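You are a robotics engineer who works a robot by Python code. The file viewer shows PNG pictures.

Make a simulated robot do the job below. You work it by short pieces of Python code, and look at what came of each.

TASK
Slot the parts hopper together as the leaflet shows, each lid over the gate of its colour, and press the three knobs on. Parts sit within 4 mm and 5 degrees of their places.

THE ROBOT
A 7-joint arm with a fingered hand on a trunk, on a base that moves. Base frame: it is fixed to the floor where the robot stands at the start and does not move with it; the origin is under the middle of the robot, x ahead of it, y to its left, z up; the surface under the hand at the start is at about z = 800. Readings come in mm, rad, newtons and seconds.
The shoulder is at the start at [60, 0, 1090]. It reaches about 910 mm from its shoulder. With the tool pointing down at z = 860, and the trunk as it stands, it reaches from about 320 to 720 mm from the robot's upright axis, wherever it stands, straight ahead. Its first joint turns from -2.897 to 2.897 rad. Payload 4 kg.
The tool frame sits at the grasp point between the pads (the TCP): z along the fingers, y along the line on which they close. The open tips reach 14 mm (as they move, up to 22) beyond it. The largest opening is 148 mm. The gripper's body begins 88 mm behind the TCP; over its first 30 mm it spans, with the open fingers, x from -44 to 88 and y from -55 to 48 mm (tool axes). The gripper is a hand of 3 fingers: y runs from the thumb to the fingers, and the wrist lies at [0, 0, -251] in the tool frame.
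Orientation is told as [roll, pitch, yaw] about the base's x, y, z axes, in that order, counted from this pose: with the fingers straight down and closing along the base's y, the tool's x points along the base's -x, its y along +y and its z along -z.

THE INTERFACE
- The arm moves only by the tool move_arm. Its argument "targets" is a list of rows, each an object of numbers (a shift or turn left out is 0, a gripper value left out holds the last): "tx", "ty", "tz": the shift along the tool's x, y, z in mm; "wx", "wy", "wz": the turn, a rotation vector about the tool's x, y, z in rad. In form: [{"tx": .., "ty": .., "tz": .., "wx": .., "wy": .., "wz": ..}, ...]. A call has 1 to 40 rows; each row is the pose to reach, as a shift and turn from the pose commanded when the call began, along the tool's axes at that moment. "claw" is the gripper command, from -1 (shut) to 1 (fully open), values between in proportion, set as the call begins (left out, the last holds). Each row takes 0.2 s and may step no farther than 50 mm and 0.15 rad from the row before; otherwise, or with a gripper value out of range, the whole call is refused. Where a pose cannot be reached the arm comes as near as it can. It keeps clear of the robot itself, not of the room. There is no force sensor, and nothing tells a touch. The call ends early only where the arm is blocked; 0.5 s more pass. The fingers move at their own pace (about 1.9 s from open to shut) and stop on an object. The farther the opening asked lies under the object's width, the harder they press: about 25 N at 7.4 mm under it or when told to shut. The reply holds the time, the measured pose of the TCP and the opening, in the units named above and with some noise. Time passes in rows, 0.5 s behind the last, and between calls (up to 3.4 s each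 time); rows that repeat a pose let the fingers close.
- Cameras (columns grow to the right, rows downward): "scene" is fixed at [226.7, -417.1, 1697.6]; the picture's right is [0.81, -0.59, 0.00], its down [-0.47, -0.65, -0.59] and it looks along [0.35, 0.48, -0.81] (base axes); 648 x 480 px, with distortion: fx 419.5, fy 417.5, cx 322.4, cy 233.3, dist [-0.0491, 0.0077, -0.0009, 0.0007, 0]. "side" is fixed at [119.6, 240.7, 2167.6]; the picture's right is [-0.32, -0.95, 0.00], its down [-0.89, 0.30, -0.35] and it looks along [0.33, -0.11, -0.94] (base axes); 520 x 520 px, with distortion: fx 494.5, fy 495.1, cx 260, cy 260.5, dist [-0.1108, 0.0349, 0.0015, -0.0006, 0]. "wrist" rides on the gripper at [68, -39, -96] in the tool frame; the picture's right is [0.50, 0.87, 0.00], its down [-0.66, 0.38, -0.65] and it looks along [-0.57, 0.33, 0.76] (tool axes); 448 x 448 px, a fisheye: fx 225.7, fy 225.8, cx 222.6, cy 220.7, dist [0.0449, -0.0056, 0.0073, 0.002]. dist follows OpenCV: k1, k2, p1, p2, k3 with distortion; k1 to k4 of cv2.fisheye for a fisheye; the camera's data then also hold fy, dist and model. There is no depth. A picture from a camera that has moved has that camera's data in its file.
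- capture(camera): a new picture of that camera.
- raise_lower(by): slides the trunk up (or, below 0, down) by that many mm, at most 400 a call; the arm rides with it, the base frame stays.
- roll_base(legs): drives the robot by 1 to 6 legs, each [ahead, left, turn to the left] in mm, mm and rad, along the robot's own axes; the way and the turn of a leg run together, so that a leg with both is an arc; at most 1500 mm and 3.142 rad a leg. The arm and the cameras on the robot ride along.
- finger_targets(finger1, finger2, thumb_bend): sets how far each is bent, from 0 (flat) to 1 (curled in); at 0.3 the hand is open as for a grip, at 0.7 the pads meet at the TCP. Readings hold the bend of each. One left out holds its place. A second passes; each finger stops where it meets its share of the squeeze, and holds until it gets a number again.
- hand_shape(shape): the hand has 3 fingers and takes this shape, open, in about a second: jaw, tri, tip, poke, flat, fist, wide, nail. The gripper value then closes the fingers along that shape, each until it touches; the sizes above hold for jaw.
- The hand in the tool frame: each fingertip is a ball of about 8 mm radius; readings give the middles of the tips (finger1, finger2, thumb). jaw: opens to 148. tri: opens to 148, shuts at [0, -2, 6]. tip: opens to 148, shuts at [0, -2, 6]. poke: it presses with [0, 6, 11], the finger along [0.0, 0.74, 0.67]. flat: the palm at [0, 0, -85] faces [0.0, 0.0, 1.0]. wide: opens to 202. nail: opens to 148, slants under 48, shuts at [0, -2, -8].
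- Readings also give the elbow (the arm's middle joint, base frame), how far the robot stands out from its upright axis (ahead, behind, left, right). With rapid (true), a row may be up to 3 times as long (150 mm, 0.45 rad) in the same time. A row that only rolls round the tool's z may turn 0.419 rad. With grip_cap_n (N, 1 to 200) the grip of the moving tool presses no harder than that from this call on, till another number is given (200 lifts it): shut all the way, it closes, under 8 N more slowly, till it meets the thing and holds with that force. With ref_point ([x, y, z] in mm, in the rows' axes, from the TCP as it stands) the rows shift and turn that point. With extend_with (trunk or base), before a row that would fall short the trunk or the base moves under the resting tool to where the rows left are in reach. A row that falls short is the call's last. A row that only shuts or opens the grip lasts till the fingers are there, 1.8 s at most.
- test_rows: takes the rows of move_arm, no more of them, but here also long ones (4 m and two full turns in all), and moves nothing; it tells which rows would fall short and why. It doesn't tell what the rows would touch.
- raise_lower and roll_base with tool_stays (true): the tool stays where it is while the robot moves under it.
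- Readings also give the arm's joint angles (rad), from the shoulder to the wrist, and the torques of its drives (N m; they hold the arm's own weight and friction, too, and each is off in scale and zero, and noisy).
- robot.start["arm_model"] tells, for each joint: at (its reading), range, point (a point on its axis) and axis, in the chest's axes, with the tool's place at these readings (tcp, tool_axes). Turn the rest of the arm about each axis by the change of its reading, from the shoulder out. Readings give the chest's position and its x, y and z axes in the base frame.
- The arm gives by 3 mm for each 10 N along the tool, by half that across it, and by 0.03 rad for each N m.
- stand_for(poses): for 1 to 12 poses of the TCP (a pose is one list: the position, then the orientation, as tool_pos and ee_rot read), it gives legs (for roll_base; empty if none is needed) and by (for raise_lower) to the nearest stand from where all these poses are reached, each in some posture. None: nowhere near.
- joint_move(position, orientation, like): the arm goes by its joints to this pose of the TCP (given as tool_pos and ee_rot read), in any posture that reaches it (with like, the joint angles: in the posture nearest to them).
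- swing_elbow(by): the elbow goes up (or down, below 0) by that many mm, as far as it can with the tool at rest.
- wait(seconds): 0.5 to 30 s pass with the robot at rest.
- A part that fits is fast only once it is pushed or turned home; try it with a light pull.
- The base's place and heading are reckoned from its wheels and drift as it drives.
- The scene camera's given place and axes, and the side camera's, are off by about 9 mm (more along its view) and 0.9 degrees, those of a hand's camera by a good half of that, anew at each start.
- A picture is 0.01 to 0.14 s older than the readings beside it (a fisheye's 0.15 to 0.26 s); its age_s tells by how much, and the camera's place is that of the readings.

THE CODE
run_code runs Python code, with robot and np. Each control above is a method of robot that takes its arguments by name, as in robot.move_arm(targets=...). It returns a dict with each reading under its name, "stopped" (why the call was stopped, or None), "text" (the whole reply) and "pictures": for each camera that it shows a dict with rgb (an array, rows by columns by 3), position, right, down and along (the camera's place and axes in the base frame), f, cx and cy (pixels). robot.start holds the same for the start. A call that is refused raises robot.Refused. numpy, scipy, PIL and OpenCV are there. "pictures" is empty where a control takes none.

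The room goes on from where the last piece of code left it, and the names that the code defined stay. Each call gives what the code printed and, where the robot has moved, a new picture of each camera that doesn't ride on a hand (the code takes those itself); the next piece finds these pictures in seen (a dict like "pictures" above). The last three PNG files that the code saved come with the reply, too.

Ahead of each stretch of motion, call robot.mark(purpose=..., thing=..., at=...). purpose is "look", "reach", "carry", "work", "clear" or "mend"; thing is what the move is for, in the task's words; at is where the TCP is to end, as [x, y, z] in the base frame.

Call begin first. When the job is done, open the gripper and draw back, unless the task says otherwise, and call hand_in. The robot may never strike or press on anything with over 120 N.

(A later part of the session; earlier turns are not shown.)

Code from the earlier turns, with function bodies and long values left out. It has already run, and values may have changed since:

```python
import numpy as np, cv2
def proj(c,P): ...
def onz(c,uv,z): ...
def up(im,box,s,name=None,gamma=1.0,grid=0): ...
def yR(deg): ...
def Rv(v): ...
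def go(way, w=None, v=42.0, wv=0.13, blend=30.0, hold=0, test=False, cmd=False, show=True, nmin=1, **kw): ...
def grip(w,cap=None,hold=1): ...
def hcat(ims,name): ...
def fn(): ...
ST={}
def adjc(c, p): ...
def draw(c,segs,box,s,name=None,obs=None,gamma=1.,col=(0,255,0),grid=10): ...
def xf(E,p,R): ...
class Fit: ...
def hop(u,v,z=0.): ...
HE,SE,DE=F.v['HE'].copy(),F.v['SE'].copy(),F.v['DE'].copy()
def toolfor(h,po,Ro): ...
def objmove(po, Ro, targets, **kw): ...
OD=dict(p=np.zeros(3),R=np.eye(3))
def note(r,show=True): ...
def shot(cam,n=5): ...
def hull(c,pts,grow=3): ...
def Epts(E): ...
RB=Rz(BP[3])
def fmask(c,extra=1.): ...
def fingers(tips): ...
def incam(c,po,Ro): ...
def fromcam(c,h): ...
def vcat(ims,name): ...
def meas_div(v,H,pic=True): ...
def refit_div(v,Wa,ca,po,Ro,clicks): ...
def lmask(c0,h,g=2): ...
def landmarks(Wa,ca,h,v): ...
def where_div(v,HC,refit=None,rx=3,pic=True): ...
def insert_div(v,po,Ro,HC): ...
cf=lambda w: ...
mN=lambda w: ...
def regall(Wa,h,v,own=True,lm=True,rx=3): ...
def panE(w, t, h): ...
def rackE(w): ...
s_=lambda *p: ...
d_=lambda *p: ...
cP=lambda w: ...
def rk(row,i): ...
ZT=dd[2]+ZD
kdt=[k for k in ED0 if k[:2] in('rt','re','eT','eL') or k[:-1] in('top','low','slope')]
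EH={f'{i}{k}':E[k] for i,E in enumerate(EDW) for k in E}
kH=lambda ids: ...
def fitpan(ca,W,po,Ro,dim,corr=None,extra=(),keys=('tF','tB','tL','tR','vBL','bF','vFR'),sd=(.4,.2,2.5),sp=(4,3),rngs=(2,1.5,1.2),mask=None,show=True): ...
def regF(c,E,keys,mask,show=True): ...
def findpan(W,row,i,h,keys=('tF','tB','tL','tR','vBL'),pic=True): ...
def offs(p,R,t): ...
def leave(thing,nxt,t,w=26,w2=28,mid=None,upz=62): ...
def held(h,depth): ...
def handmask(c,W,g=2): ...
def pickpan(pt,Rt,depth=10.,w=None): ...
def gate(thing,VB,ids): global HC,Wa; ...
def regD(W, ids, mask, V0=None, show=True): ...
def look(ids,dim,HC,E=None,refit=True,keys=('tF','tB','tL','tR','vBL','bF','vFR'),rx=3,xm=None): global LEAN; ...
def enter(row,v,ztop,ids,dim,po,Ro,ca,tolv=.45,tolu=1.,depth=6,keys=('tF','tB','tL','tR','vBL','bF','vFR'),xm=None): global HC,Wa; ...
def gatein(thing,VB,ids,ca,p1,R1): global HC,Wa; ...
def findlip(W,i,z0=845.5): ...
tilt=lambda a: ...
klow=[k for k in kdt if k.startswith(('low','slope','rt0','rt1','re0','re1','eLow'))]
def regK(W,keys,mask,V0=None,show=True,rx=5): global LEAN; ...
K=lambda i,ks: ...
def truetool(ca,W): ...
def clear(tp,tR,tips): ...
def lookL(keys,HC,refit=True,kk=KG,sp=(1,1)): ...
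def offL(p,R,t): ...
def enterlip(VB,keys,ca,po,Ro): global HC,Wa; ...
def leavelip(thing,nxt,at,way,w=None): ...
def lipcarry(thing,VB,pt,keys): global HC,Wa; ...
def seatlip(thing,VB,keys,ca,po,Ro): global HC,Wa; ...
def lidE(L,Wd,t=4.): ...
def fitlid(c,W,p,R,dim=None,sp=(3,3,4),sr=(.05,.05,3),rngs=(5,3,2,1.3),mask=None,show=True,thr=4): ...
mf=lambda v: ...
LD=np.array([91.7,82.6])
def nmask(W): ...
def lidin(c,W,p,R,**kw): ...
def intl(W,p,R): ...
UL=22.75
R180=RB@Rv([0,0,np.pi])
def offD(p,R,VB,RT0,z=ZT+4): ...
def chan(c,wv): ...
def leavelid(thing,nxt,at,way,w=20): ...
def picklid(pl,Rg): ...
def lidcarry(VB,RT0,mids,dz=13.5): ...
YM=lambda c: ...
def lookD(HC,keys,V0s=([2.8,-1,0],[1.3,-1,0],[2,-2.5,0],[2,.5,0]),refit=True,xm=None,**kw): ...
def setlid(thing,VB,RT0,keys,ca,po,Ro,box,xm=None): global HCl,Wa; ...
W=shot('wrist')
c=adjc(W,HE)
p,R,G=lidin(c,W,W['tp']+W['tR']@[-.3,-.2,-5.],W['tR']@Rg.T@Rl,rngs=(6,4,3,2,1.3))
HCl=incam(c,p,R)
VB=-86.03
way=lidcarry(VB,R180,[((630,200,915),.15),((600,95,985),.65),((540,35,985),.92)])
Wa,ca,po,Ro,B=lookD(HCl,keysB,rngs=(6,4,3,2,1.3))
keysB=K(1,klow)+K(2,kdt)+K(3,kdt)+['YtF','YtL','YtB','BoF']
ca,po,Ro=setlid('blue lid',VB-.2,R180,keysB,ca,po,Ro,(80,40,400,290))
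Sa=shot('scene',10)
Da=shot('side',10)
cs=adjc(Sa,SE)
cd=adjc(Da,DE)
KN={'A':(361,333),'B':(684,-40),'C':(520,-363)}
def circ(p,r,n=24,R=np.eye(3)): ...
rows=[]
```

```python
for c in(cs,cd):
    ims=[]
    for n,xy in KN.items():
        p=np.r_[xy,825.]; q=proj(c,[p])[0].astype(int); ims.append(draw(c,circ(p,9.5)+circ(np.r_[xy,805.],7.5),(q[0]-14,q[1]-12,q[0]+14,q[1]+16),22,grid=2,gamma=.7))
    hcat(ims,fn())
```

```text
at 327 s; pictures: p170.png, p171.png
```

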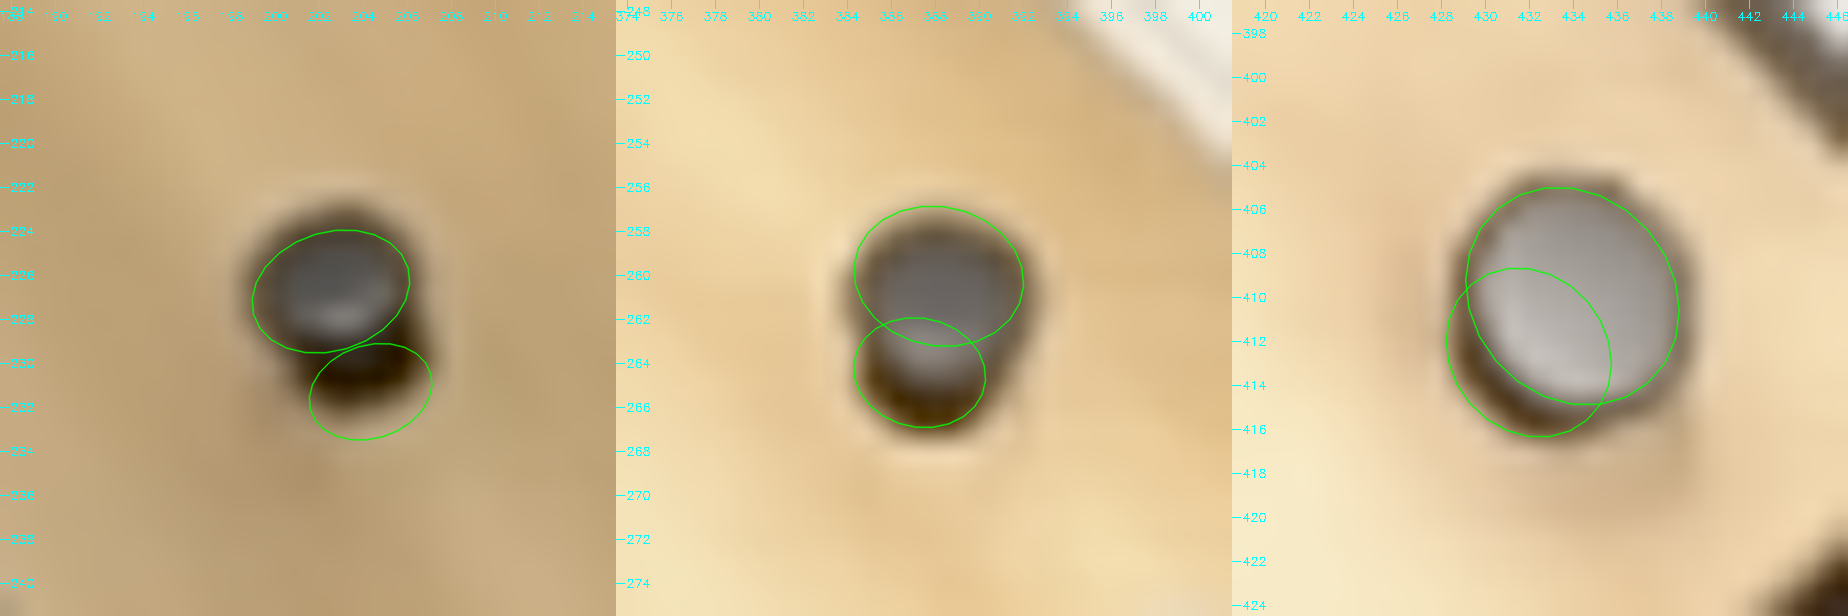

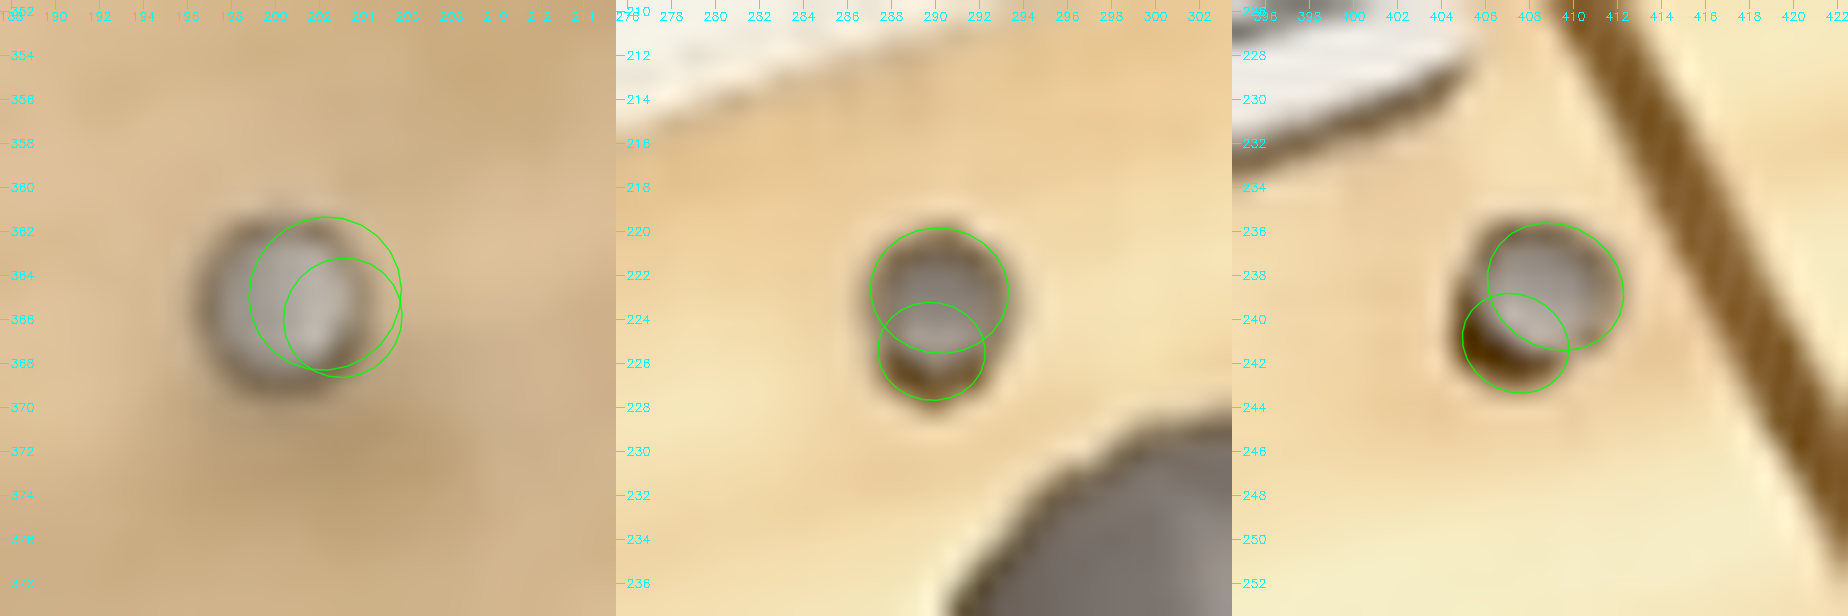

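```python
KN={'A':(361.5,337),'B':(683.5,-40.5),'C':(520,-362)}
robot.mark(purpose='clear',thing='blue lid',at=[float(x) for x in ST['p']+[0,-20,60]])
go([(ST['p']+[0,0,2.5],ST['R'])],v=2,w=20,hold=1,show=False); p=ST['p'].copy()
go([(p+[0,0,35],ST['R']),(p+[4,-30,58],ST['R'])],v=30,blend=20,w=40)
r=robot.hand_shape(shape='jaw'); note(r)
t=np.r_[KN['C'],825.]+[-2,1.5,0]
robot.mark(purpose='reach',thing='first knob',at=[float(x) for x in t-[0,0,2]])
go([(np.array([490,-150,1000.]),yR(-55)),(t+[-5,20,95],yR(-75)),(t+[0,0,30],yR(-75))],v=42,blend=40,hold=2,w=33,grip_cap_n=200)
Wa=shot('wrist',8); c0=adjc(Wa,HE); up(c0['rgbf'],(0,0,448,448),3,fn()); up(c0['rgbf'],(175,130,275,230),14,fn(),grid=5,gamma=.6)
```

```text
t 329.2 p [ 471.51  -13.01 1009.03] rpy [ -0.64  -1.37 -41.84] w 40.2 tips [[24.3, 13.8, -7.4], [-25.0, 13.7, -8.1], [-0.2, -29.0, -7.8]] 
  q [-0.367, 0.374, -0.396, 1.974, 0.161, 0.815, -0.956] tq [-0.06, -12.26, -1.46, -5.71, -0.12, 0.12, 0.03] base [-0.1, -18.9, 0.002] chest z 1149.6  
t 330.1 p [ 471.57  -12.68 1008.8 ] rpy [ -0.69  -1.38 -41.84] w 141.9 tips [[69.9, 39.5, 5.6], [-70.3, 40.5, 6.7], [-0.1, -80.1, 6.4]] 
  q [-0.368, 0.374, -0.396, 1.974, 0.161, 0.815, -0.955] tq [0.2, -12.75, -1.4, -5.55, -0.05, 0.11, 0.0] base [-0.1, -18.9, 0.002] chest z 1149.6  
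t 333.2 p [ 517.55 -360.77  851.55] rpy [ -0.16   0.03 -74.93] w 34.0 tips [[20.9, 11.8, 6.2], [-20.6, 12.7, 4.1], [0.1, -24.7, 6.1]] 
  q [0.377, 1.077, -0.45, 1.278, 0.51, 0.901, -1.203] tq [-0.26, -20.91, -3.19, -5.0, -0.03, -0.03, -0.01] base [-0.1, -18.9, 0.002] chest z 1149.5
at 333 s; pictures: scene, side, p172.png, p173.png
```

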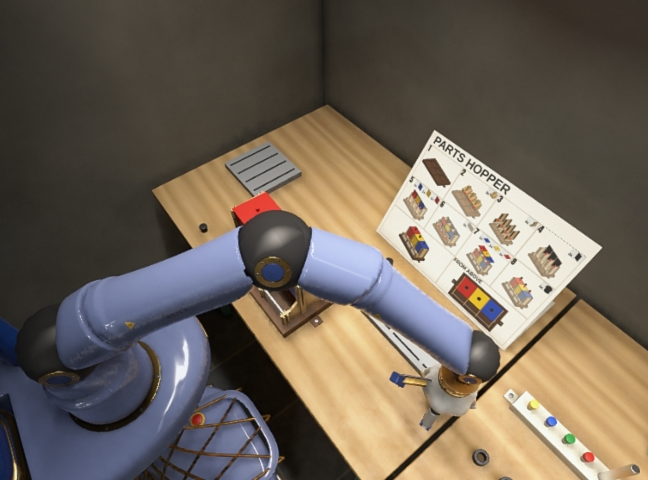

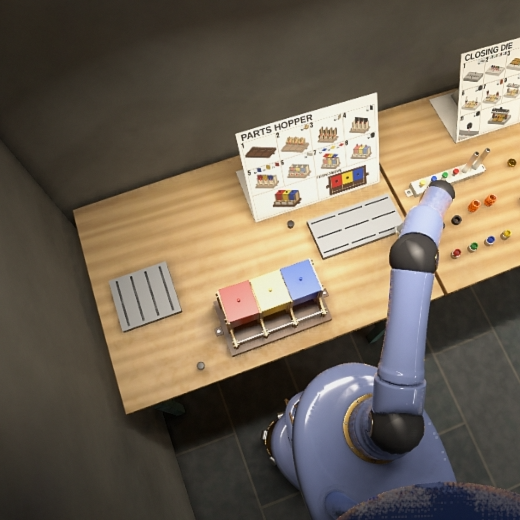

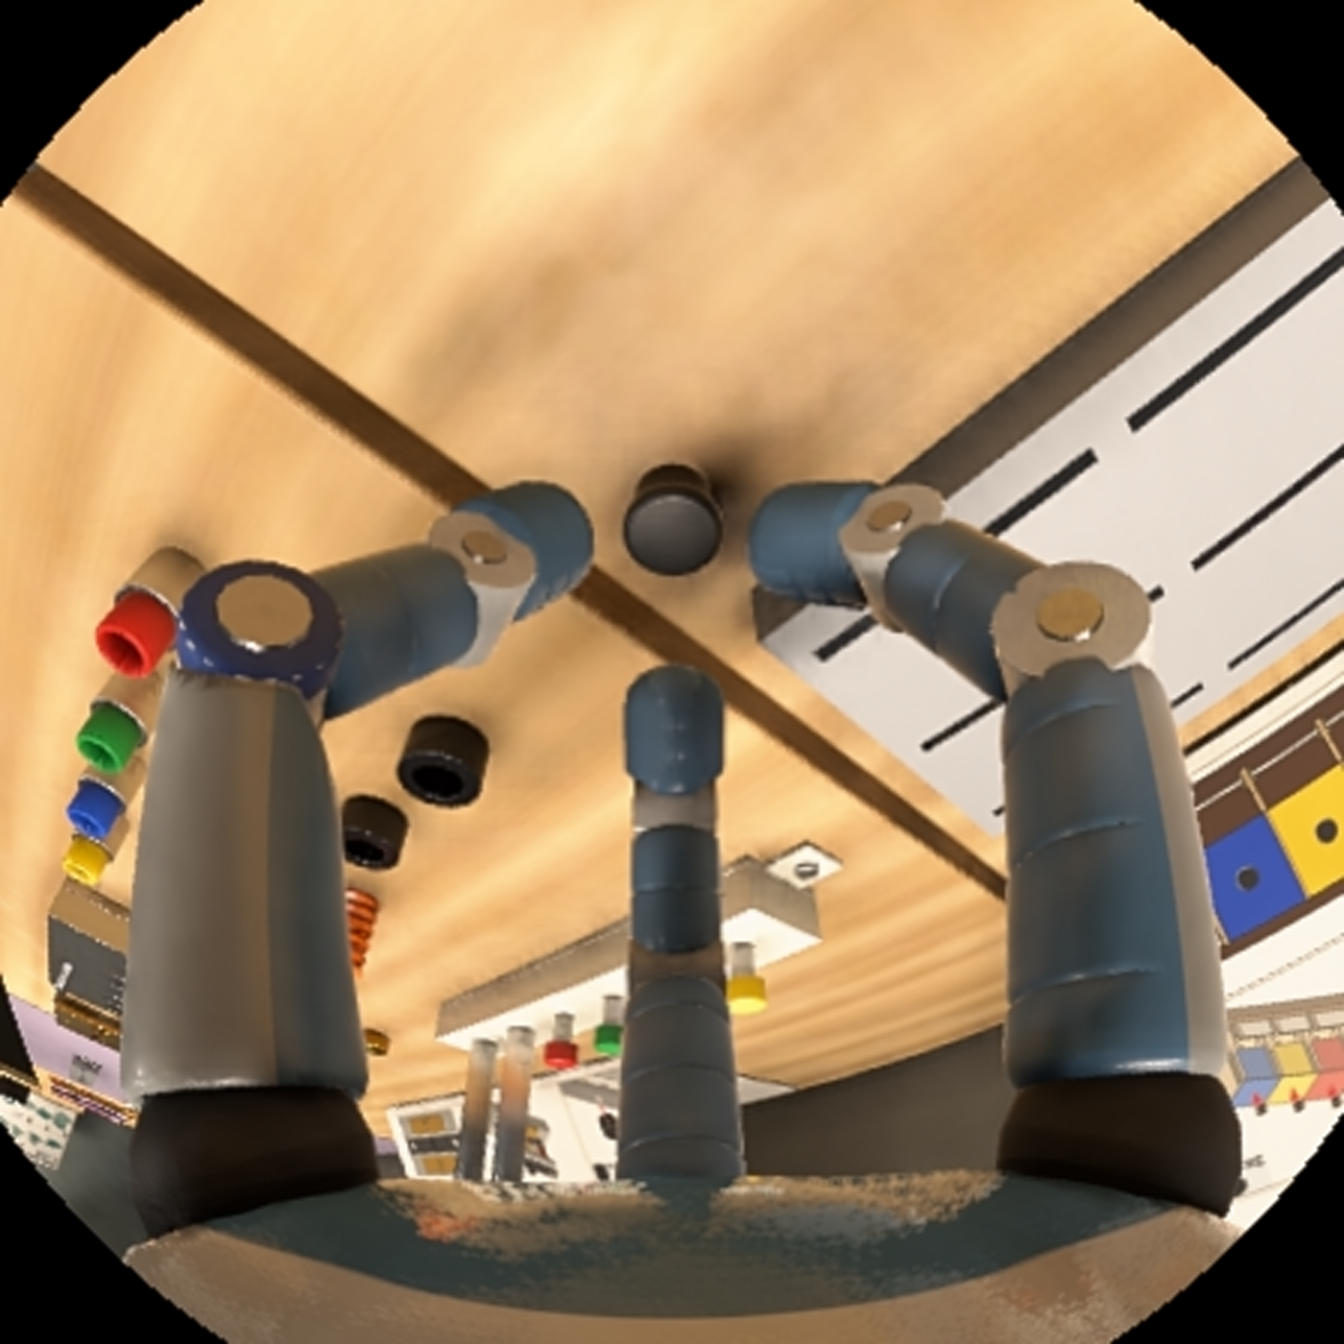

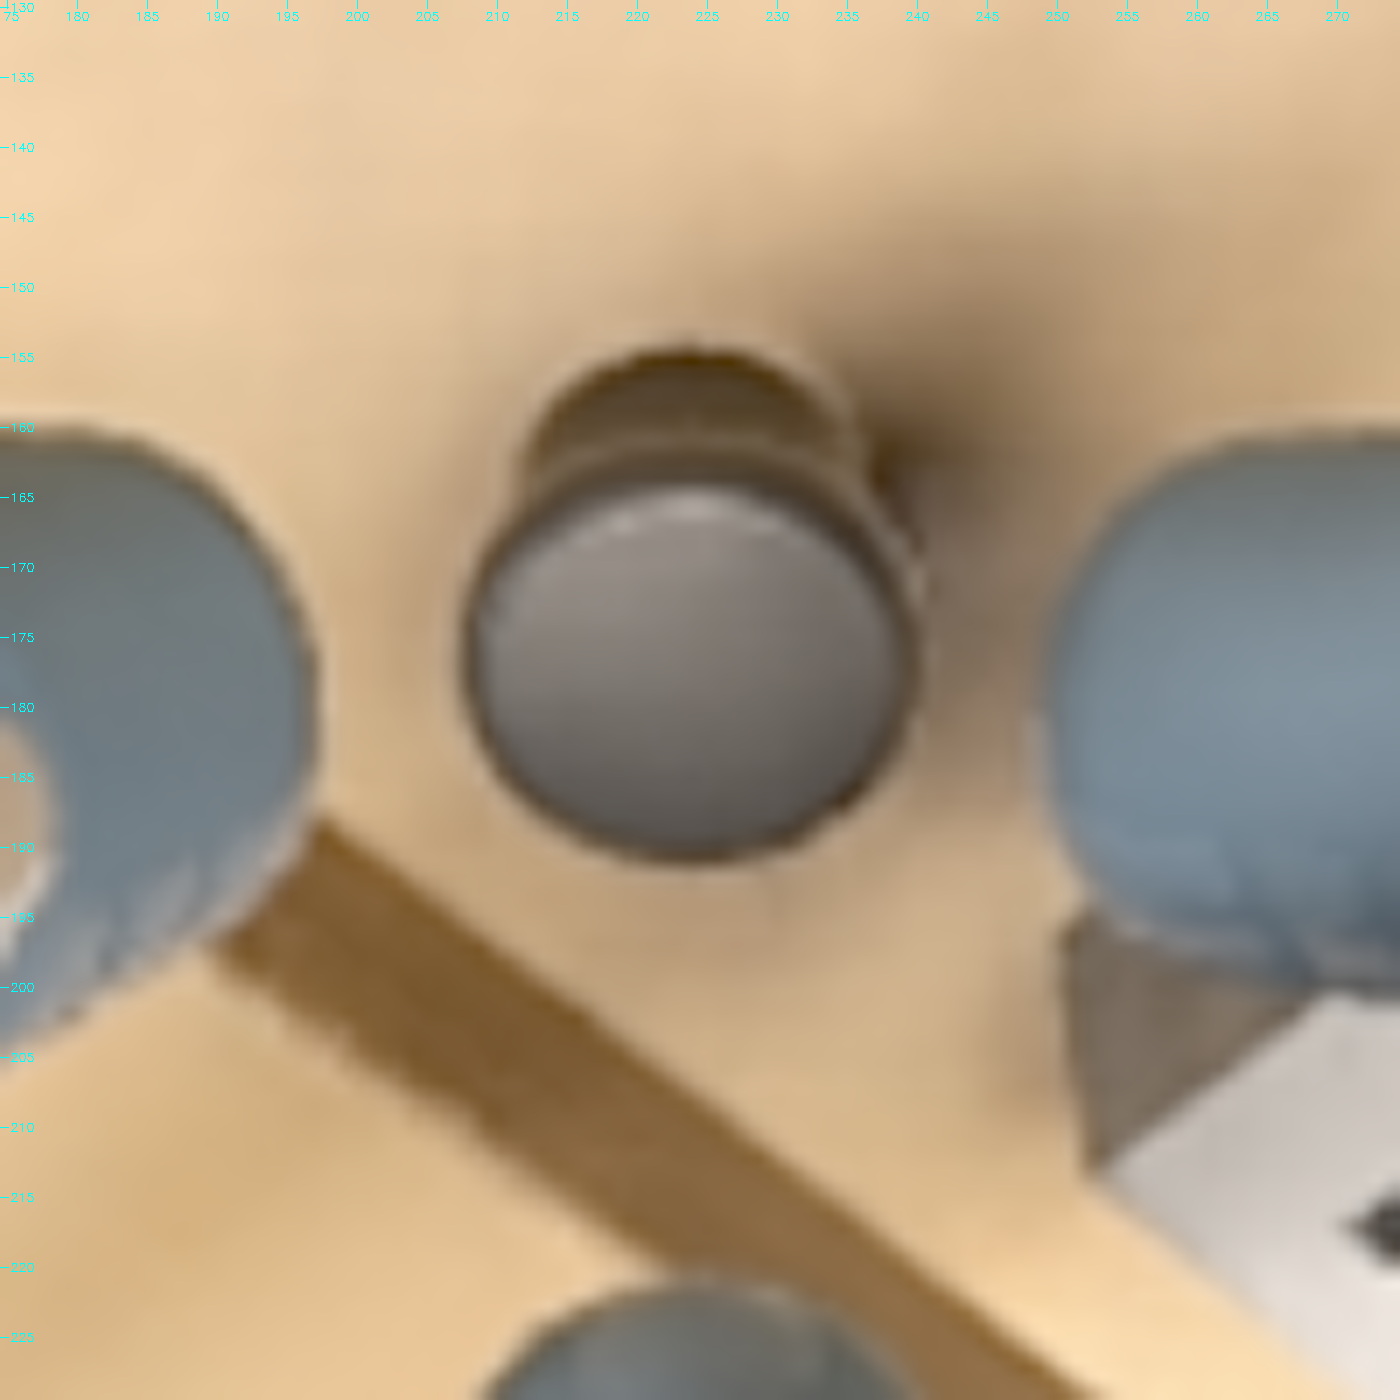

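```python
import inspect
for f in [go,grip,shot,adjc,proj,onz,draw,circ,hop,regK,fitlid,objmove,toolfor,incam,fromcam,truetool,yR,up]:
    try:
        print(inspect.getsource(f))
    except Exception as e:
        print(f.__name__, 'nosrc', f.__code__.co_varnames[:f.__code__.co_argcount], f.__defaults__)
print(ST, KN, OD)
up(Wa['rgb'],(184,135,274,225),10,'k0.png',1.0,True)
```

```text
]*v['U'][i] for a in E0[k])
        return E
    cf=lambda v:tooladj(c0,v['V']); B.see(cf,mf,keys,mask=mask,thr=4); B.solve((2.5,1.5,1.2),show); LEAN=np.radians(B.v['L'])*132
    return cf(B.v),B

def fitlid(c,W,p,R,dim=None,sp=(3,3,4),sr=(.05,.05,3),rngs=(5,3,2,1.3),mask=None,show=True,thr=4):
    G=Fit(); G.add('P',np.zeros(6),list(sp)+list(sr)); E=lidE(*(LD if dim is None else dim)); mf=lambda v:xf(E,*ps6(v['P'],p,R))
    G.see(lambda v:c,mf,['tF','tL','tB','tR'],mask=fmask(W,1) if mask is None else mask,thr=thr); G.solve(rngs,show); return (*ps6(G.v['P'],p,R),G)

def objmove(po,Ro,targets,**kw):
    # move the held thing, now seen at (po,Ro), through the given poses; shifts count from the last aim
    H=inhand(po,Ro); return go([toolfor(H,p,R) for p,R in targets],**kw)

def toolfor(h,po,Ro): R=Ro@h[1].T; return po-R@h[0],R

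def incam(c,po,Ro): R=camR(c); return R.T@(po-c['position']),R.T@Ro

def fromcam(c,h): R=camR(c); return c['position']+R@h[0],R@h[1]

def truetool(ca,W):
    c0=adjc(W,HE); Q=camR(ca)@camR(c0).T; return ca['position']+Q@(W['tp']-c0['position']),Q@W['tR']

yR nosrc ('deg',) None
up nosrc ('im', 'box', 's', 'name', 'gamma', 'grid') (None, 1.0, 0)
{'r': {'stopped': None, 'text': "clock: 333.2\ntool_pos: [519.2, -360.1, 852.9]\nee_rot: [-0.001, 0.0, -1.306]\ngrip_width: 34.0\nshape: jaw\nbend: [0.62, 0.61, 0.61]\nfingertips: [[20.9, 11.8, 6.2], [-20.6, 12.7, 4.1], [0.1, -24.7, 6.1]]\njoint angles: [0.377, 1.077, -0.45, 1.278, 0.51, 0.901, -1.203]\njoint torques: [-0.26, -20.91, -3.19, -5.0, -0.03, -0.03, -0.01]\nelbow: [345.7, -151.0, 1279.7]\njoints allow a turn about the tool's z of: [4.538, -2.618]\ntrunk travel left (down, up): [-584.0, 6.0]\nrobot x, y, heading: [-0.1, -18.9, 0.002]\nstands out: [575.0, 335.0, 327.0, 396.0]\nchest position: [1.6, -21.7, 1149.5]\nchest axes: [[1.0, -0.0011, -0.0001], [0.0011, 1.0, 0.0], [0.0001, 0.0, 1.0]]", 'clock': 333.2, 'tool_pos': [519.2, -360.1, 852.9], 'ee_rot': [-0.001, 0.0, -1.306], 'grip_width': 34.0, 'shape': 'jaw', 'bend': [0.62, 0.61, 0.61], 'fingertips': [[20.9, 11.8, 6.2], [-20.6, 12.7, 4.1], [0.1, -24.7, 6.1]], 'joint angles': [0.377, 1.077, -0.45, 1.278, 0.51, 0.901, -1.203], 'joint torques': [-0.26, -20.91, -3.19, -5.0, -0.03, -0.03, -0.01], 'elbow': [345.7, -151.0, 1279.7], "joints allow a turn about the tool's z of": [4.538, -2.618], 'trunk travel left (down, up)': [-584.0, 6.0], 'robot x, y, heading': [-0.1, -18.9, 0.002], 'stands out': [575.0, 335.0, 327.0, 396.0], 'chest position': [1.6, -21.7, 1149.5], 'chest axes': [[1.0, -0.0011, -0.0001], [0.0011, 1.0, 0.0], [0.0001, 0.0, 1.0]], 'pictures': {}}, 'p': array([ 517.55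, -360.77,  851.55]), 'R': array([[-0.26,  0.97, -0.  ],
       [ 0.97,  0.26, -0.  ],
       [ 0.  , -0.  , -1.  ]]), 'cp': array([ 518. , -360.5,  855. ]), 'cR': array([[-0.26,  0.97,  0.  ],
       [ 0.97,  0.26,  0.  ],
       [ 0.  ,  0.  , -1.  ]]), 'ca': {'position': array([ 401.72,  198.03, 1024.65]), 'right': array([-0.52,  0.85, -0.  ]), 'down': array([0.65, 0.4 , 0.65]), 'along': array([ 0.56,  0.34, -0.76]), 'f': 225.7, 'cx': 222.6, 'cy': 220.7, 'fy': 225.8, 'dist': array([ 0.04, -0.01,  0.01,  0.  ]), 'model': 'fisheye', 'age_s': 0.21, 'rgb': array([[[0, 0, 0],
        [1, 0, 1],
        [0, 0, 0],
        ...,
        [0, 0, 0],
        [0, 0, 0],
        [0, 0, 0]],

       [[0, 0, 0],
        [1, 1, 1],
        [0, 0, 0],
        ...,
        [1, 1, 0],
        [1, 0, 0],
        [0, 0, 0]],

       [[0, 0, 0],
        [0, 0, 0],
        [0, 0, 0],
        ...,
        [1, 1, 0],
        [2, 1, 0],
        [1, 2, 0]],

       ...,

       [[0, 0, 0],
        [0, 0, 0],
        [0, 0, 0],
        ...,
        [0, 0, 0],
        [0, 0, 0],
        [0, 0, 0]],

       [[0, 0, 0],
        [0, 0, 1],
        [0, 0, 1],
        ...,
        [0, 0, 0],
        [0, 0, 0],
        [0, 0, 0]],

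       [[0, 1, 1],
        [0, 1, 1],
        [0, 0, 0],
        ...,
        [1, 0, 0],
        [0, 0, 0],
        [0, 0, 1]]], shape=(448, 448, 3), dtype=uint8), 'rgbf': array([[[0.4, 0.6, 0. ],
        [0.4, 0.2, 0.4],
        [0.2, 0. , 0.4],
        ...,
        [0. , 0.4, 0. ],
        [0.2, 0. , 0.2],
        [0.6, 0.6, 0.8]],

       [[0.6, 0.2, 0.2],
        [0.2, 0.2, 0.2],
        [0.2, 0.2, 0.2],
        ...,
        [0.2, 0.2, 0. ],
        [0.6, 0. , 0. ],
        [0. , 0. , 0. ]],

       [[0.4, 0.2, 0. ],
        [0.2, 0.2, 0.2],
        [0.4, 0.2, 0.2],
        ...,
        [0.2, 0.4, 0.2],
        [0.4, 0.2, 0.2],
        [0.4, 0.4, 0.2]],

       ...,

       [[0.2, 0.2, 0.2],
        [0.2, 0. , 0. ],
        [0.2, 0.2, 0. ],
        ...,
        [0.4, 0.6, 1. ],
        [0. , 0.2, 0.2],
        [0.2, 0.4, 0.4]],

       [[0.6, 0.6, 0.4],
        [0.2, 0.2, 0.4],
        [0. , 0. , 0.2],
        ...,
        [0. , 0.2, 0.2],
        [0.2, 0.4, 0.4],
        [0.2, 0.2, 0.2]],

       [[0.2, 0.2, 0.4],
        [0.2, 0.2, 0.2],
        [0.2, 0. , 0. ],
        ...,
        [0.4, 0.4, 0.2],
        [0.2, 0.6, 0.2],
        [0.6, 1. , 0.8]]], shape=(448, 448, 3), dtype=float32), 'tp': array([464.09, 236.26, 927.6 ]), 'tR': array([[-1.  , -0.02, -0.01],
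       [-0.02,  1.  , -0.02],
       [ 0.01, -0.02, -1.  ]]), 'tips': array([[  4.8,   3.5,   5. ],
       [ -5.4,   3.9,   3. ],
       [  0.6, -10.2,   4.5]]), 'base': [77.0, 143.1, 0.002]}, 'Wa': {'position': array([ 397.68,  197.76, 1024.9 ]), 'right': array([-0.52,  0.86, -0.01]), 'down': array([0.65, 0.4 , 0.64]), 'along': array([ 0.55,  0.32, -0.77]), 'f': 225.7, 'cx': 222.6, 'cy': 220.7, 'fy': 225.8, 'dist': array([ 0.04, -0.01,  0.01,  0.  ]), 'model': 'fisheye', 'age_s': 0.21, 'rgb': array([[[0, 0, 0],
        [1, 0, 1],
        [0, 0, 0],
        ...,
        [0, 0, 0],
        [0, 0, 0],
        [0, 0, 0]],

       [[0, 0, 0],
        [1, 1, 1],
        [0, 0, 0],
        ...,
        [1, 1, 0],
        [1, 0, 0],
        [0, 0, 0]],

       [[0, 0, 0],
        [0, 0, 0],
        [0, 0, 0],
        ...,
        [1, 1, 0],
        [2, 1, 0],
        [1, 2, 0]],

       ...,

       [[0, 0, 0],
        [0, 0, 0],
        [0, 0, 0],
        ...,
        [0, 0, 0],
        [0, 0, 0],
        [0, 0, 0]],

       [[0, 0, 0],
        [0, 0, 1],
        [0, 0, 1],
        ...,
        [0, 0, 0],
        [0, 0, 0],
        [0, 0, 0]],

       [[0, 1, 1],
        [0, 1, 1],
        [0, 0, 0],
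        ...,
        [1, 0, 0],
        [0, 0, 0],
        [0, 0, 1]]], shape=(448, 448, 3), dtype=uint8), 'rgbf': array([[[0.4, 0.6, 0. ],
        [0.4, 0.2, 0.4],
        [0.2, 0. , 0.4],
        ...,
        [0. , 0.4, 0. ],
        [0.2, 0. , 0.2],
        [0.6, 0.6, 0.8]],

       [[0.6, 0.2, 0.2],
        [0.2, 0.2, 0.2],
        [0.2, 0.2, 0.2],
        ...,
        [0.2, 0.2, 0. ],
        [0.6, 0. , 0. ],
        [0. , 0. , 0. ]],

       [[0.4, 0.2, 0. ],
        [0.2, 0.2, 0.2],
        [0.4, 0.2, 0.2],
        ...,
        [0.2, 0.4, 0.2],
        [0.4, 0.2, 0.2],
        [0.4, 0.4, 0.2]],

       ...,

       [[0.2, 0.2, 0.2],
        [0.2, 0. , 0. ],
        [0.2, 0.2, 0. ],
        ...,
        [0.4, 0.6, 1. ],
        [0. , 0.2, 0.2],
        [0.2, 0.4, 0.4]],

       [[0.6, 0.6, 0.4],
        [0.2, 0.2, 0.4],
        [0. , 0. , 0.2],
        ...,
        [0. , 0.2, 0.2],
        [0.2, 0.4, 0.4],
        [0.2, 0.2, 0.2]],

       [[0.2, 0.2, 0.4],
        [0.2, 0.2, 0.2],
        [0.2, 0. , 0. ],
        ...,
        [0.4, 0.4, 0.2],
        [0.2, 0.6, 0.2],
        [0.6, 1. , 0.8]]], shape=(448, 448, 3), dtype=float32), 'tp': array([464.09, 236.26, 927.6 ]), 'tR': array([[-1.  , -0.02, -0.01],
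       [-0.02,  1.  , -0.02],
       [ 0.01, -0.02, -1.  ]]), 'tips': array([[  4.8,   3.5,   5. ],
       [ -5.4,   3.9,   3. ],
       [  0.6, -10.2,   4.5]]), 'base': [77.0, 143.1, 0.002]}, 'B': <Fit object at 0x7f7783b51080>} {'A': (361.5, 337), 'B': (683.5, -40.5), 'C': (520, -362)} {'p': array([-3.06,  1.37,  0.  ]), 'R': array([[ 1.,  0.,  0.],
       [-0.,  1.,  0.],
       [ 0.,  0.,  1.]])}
at 333 s; pictures: k0.png
```

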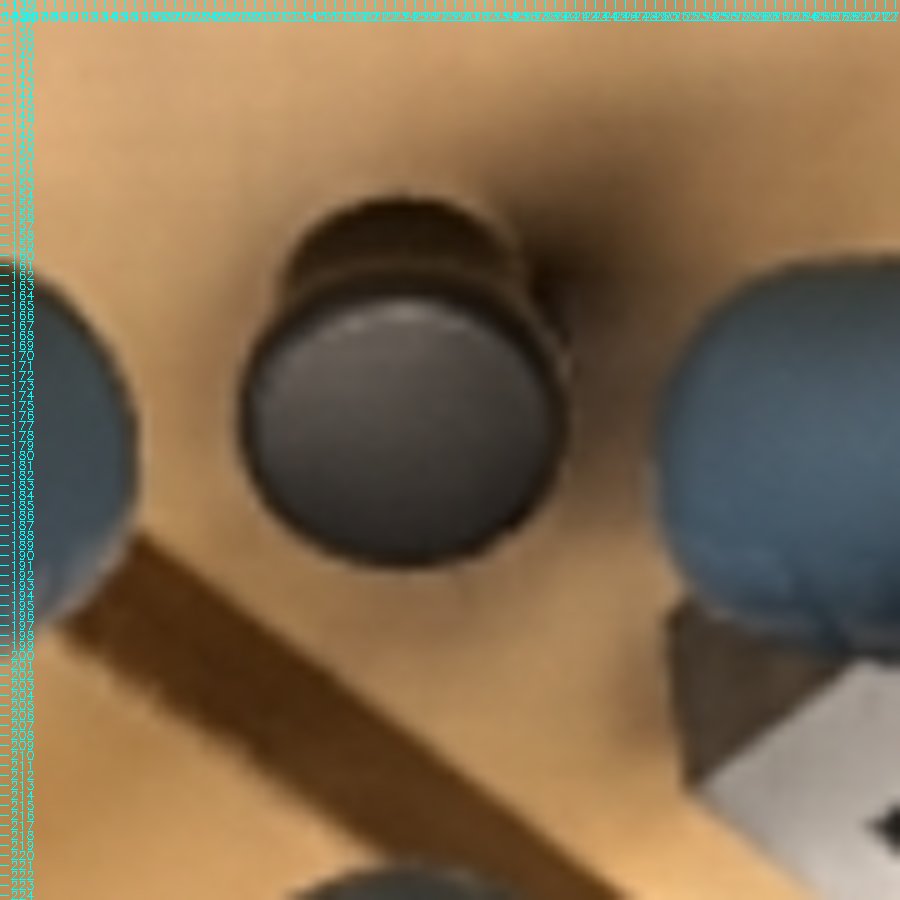

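```python
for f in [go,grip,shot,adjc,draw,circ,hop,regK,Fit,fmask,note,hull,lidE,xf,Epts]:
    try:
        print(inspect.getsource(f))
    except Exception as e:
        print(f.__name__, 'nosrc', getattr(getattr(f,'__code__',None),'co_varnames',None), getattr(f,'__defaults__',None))
up(Wa['rgb'],(0,0,448,448),2,'k1.png',1.0,0)
```

```text
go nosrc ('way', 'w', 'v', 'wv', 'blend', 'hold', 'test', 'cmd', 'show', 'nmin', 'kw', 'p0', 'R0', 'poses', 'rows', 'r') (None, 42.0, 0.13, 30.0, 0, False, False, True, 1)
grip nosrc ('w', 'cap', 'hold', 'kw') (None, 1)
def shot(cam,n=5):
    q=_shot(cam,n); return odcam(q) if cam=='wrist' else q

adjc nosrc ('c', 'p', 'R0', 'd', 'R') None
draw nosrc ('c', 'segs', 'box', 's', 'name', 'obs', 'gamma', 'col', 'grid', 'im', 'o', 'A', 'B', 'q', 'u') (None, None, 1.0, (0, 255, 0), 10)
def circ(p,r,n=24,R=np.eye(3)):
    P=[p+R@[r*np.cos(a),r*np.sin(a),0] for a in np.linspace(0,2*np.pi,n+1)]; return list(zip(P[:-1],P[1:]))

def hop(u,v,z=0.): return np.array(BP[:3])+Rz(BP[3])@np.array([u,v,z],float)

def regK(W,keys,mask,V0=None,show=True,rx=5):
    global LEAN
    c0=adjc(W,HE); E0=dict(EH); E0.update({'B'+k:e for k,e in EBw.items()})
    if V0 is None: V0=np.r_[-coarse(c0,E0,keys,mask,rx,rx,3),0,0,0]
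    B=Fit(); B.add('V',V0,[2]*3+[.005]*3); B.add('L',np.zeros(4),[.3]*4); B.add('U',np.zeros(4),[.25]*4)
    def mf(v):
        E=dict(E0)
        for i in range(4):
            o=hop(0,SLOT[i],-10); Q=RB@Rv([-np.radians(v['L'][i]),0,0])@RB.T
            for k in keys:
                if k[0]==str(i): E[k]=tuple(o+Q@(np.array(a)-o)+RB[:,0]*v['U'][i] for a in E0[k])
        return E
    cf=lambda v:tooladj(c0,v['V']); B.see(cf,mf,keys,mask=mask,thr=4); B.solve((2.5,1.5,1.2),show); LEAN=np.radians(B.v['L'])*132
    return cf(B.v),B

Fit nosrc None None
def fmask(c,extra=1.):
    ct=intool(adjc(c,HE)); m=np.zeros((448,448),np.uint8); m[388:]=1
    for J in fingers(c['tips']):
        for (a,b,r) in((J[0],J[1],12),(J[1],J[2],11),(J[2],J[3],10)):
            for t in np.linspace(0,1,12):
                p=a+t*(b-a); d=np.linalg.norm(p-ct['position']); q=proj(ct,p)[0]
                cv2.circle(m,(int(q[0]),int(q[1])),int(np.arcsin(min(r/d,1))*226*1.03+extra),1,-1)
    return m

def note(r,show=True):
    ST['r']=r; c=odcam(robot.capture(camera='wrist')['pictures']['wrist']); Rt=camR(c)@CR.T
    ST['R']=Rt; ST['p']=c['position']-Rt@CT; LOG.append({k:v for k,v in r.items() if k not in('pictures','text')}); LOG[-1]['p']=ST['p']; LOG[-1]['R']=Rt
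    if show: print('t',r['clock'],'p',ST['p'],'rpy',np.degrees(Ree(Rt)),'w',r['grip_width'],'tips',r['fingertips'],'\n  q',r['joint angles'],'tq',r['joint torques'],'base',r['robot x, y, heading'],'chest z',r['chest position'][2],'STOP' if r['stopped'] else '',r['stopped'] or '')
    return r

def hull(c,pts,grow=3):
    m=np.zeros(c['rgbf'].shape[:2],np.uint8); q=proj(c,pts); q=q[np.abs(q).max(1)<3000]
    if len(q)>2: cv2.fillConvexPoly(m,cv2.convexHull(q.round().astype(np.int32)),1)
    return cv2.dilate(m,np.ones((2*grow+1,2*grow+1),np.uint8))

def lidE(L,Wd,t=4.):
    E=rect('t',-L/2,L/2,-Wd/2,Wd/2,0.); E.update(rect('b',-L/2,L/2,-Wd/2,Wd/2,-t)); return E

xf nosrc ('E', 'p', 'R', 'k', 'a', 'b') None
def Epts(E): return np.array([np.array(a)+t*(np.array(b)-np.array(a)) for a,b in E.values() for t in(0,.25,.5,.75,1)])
at 333 s; pictures: k1.png
```

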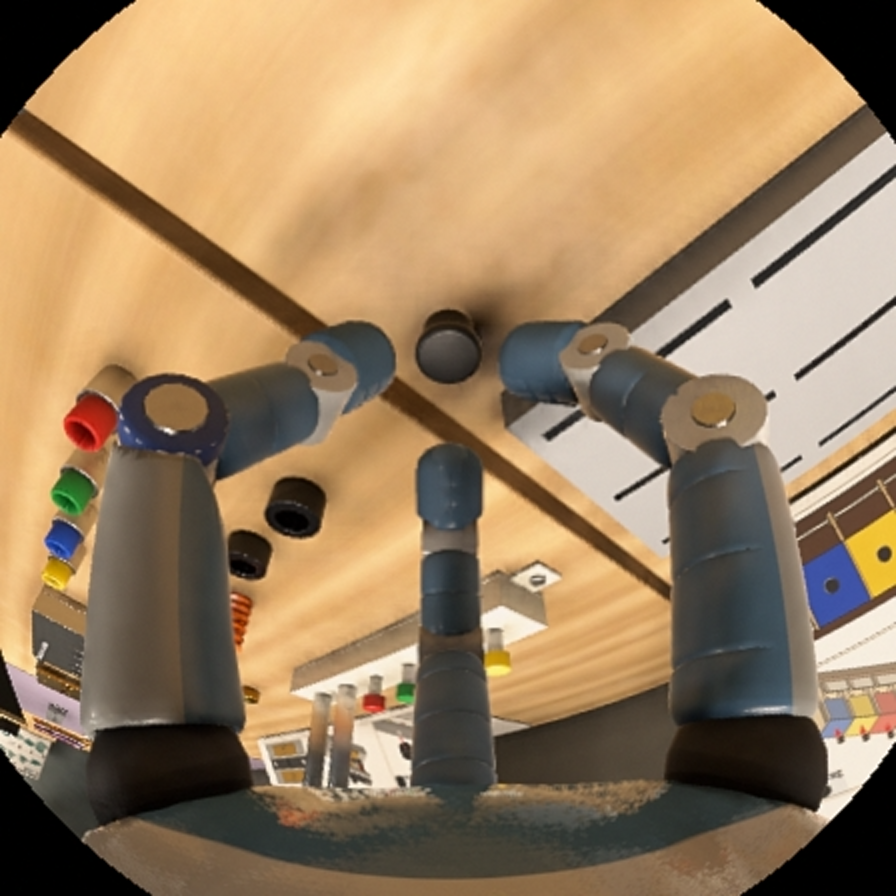

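```python
from scipy.optimize import least_squares
from scipy.ndimage import map_coordinates
c0=adjc(Wa,HE)
print(c0['position'],Wa['tp'])
def silh(c,ctr,rmin,rmax,angs,ch=None):
    g=c['rgbf'].astype(float); g=g[...,0] if ch is None else ch(g)
    out=[]
    for a in np.radians(angs):
        t=np.arange(rmin,rmax,.1); x=ctr[0]+t*np.cos(a); y=ctr[1]+t*np.sin(a)
        f=map_coordinates(g,[y,x],order=3,mode='nearest'); d=np.gradient(f); i=np.argmax(d); out.append((x[i],y[i],d[i]*10))
    return np.array(out)
S1=silh(c0,(223.7,177),11,20,np.arange(-20,201,10))
S2=silh(c0,(223.7,166),8,15,np.arange(-160,-49,10))
print(S1.round(1).T,S2.round(1).T)
for z in (821,823,825,827):
    P=np.array([onz(c0,s[:2],z) for s in S1[3:-3]]).reshape(-1,3)
    f=least_squares(lambda x:np.hypot(P[:,0]-x[0],P[:,1]-x[1])-x[2],[520,-362,10]); print('top',z,f.x,np.std(f.fun))
for z in (803,805,807):
    P=np.array([onz(c0,s[:2],z) for s in S2]).reshape(-1,3)
    f=least_squares(lambda x:np.hypot(P[:,0]-x[0],P[:,1]-x[1])-x[2],[520,-362,10]); print('bot',z,f.x,np.std(f.fun))
```

```text
[ 465.4  -310.83  947.48] [ 517.55 -360.77  851.55]
[[239.2 240.  240.4 240.  239.2 237.6 235.7 233.5 231.4 228.8 226.3 223.7 221.1 218.6 216.1 213.9 211.9 209.8 208.6 207.5 207.3 207.4 208.1]
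 [171.4 174.1 177.  179.9 182.6 185.  187.  188.6 190.3 190.9 191.5 191.5 191.5 190.9 190.2 188.6 186.9 185.  182.5 179.8 177.  174.1 171.3]
 [ 37.8  21.6  32.5  23.6  38.   43.2  69.3  56.1  64.5  45.7  80.9  77.   75.5  58.5  64.5  56.4  65.   78.7  82.8  61.5  66.2  72.3  56.5]] [[211.9 212.9 214.  215.7 217.6 219.6 221.7 223.7 225.7 227.8 229.7 231.5]
 [161.7 159.8 157.8 156.5 155.5 154.7 154.5 154.4 154.5 154.6 155.5 156.7]
 [ 42.7  57.9  68.9  74.7  83.9  87.   91.7  75.1  87.6  79.4  75.8  49.2]]
top 821 [ 519.12 -362.44   10.61] 0.09680059919179775
top 823 [ 518.27 -361.62   10.44] 0.09526989874085466
top 825 [ 517.42 -360.81   10.28] 0.0937391982899077
top 827 [ 516.57 -359.99   10.11] 0.09220849783896233
bot 803 [ 519.35 -362.69    8.97] 0.10449845855201874
bot 805 [ 518.6  -361.97    8.85] 0.10305190115235237
bot 807 [ 517.86 -361.25    8.72] 0.10160534375269069
at 333 s; pictures: none, as the robot has not moved
```

```python
b=onz(c0,(250.3,197),805).ravel(); print('corner',b)
for z in (813,815,817,819,821): print(z,onz(c0,(252.3,213),z).ravel(), onz(c0,(420,78),z).ravel())
print(onz(c0,(400,75),805).ravel(), onz(c0,(300,158),805).ravel())
for J in fingers(Wa['tips']): print(np.array([np.array([518.8,-361.5,821.5])+yR(-75)@j for j in J]).round(1))
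```

```text
corner [ 552.44 -366.35  805.  ]
813 [ 560.22 -371.97  813.  ] [ 552.94 -213.87  813.  ]
815 [ 558.81 -371.06  815.  ] [ 551.64 -215.31  815.  ]
817 [ 557.4  -370.16  817.  ] [ 550.34 -216.75  817.  ]
819 [ 555.99 -369.25  819.  ] [ 549.03 -218.19  819.  ]
821 [ 554.58 -368.34  821.  ] [ 547.73 -219.63  821.  ]
[ 546.63 -223.33  805.  ] [ 551.48 -318.28  805.  ]
[[ 528.5 -325.3  913.5]
 [ 532.7 -309.7  867.6]
 [ 527.8 -328.   839.6]
 [ 524.8 -338.3  815.3]]
[[ 545.3 -388.   913.5]
 [ 556.8 -399.5  867.7]
 [ 543.4 -386.1  839.6]
 [ 536.4 -378.1  817.4]]
[[ 482.6 -371.2  913.5]
 [ 466.8 -375.4  867.7]
 [ 484.8 -370.6  839.6]
 [ 494.9 -367.8  815.4]]
at 333 s; pictures: none, as the robot has not moved
```

```python
robot.mark(purpose='reach',thing='first knob',at=[518.8,-361.5,821.5])
go([(np.array([518.8,-361.5,821.5]),yR(-75))],v=20,hold=1)
W1=shot('wrist'); c1=adjc(W1,HE)
def knobE(H=17.5,rc=10.4,rb=8.7,t=4.):
    E={}
    for nm,z,r in(('t',H,rc),('c',H-t,rc),('b',0,rb)):
        for i,s in enumerate(circ(np.array([0,0,z]),r,36)): E[nm+str(i)]=s
    return E
KE=knobE()
draw(c1,list(xf(KE,np.array([518.6,-361.9,805]),np.eye(3)).values()),(164,150,284,270),8,'k0.png')
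```

```text
t 333.9 p [ 520.64 -359.48  823.46] rpy [ -0.18   0.02 -75.01] w 34.0 tips [[20.9, 11.8, 6.2], [-20.6, 12.7, 4.1], [0.1, -24.7, 6.1]] 
  q [0.389, 1.138, -0.429, 1.248, 0.518, 0.864, -1.199] tq [0.1, -21.92, -3.03, -5.0, 0.06, 0.0, -0.06] base [-0.1, -18.9, 0.002] chest z 1149.5
at 334 s; pictures: scene, side, k0.png
```

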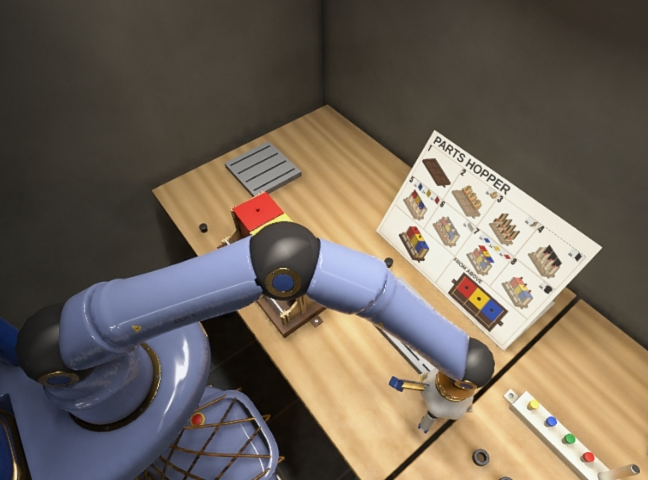

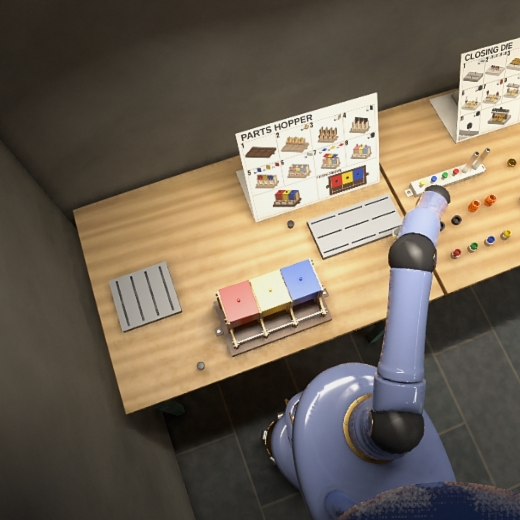

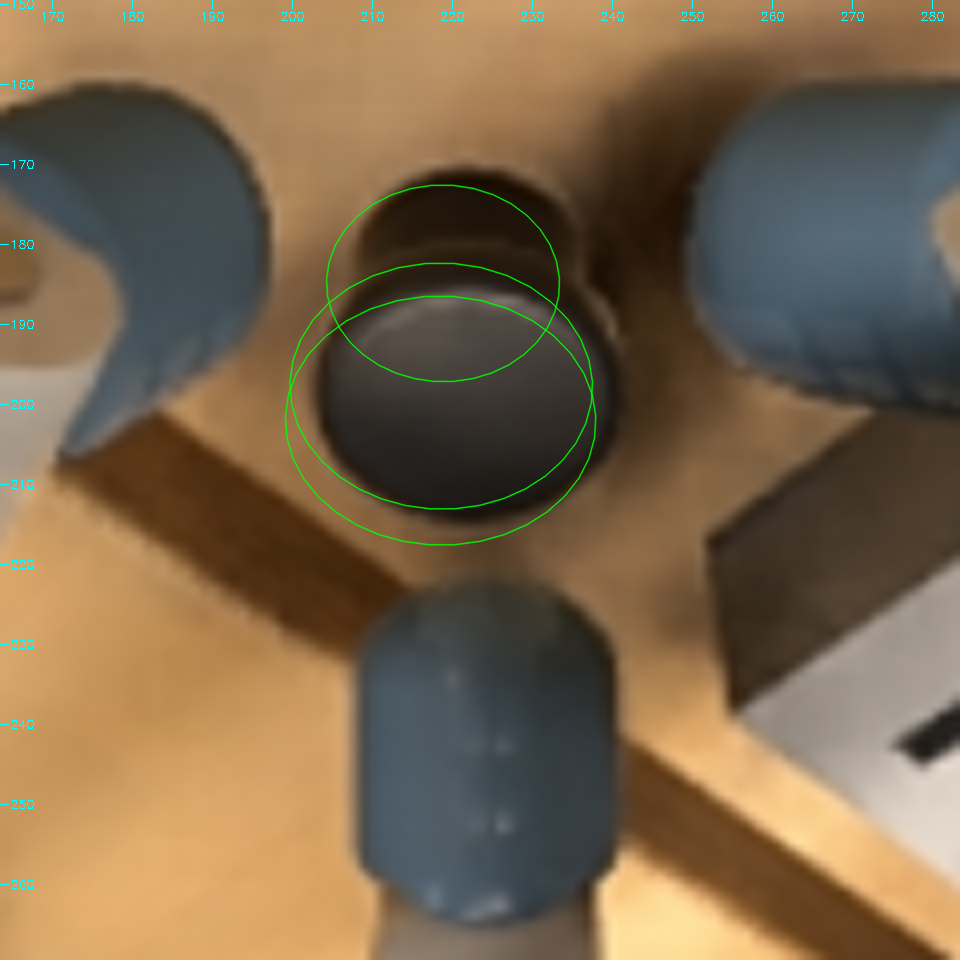

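```python
def kfit(c,S1,S2,p0,R0=np.eye(3),H=17.3,rc=10.4,rb=8.85,tilt=False,sz=3):
    def res(x):
        p=p0+x[:3]; R=Rv([x[3],x[4],0])@R0; out=[]
        for S,z,r in((S1,H,rc),(S2,0,rb)):
            if len(S)==0: continue
            q=proj(c,np.array([p+R@[r*np.cos(a),r*np.sin(a),z] for a in np.linspace(0,2*np.pi,720)]))
            ctr=q.mean(0)
            for s in S:
                d=np.linalg.norm(q-s[:2],axis=1); i=d.argmin(); t=q[(i+1)%719]-q[i-1]; n=np.array([t[1],-t[0]])/np.linalg.norm(t); n*=np.sign(n@(q[i]-ctr)); out.append((s[:2]-q[i])@n/.15)
        return np.r_[out,x[:2]/5,x[2]/sz,x[3:]/(.08 if tilt else .002)]
    f=least_squares(res,np.zeros(5),loss='soft_l1',diff_step=None,x_scale=[1,1,1,.05,.05]); x=f.x
    return p0+x[:3],Rv([x[3],x[4],0])@R0,np.std(f.fun[:-5])*.15
S1=silh(c1,(222.2,199),12,22,np.arange(10,171,10)); S2=silh(c1,(221.8,183),9,16,np.arange(-160,-49,10))
p,R,e=kfit(c1,S1,S2,np.array([518.6,-361.9,805])); print(p,e, 'in tool',W1['tR'].T@(p-W1['tp']),W1['tp'])
print(robot.capture(camera='wrist').keys())
for i in range(3): print(shot('wrist',1)['tp'])
```

```text
[ 520.02 -360.64  802.65] 0.17813393525373386 in tool [-0.96 -0.84 20.81] [ 520.64 -359.48  823.46]
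dict_keys(['stopped', 'text', 'taken', 'pictures'])
[ 520.64 -359.48  823.46]
[ 520.64 -359.48  823.46]
[ 520.64 -359.48  823.46]
at 334 s; pictures: none, as the robot has not moved
```

```python
grip(8.,hold=2)
W2=shot('wrist'); c2=adjc(W2,HE)
draw(c2,list(xf(KE,p,np.eye(3)).values()),(164,150,284,270),8,'k0.png')
up(W2['rgb'],(164,150,284,270),8,'k1.png',0.7,0)
```

```text
t 335.1 p [ 520.58 -359.43  823.76] rpy [ -0.12  -0.04 -74.99] w 21.2 tips [[13.2, 7.4, 5.6], [-13.9, 9.3, 5.2], [-0.1, -14.3, 5.0]] 
  q [0.389, 1.136, -0.429, 1.251, 0.518, 0.862, -1.201] tq [0.12, -21.08, -3.26, -5.28, -0.01, 0.06, 0.01] base [-0.1, -18.9, 0.002] chest z 1149.4
at 335 s; pictures: scene, side, k0.png, k1.png
```

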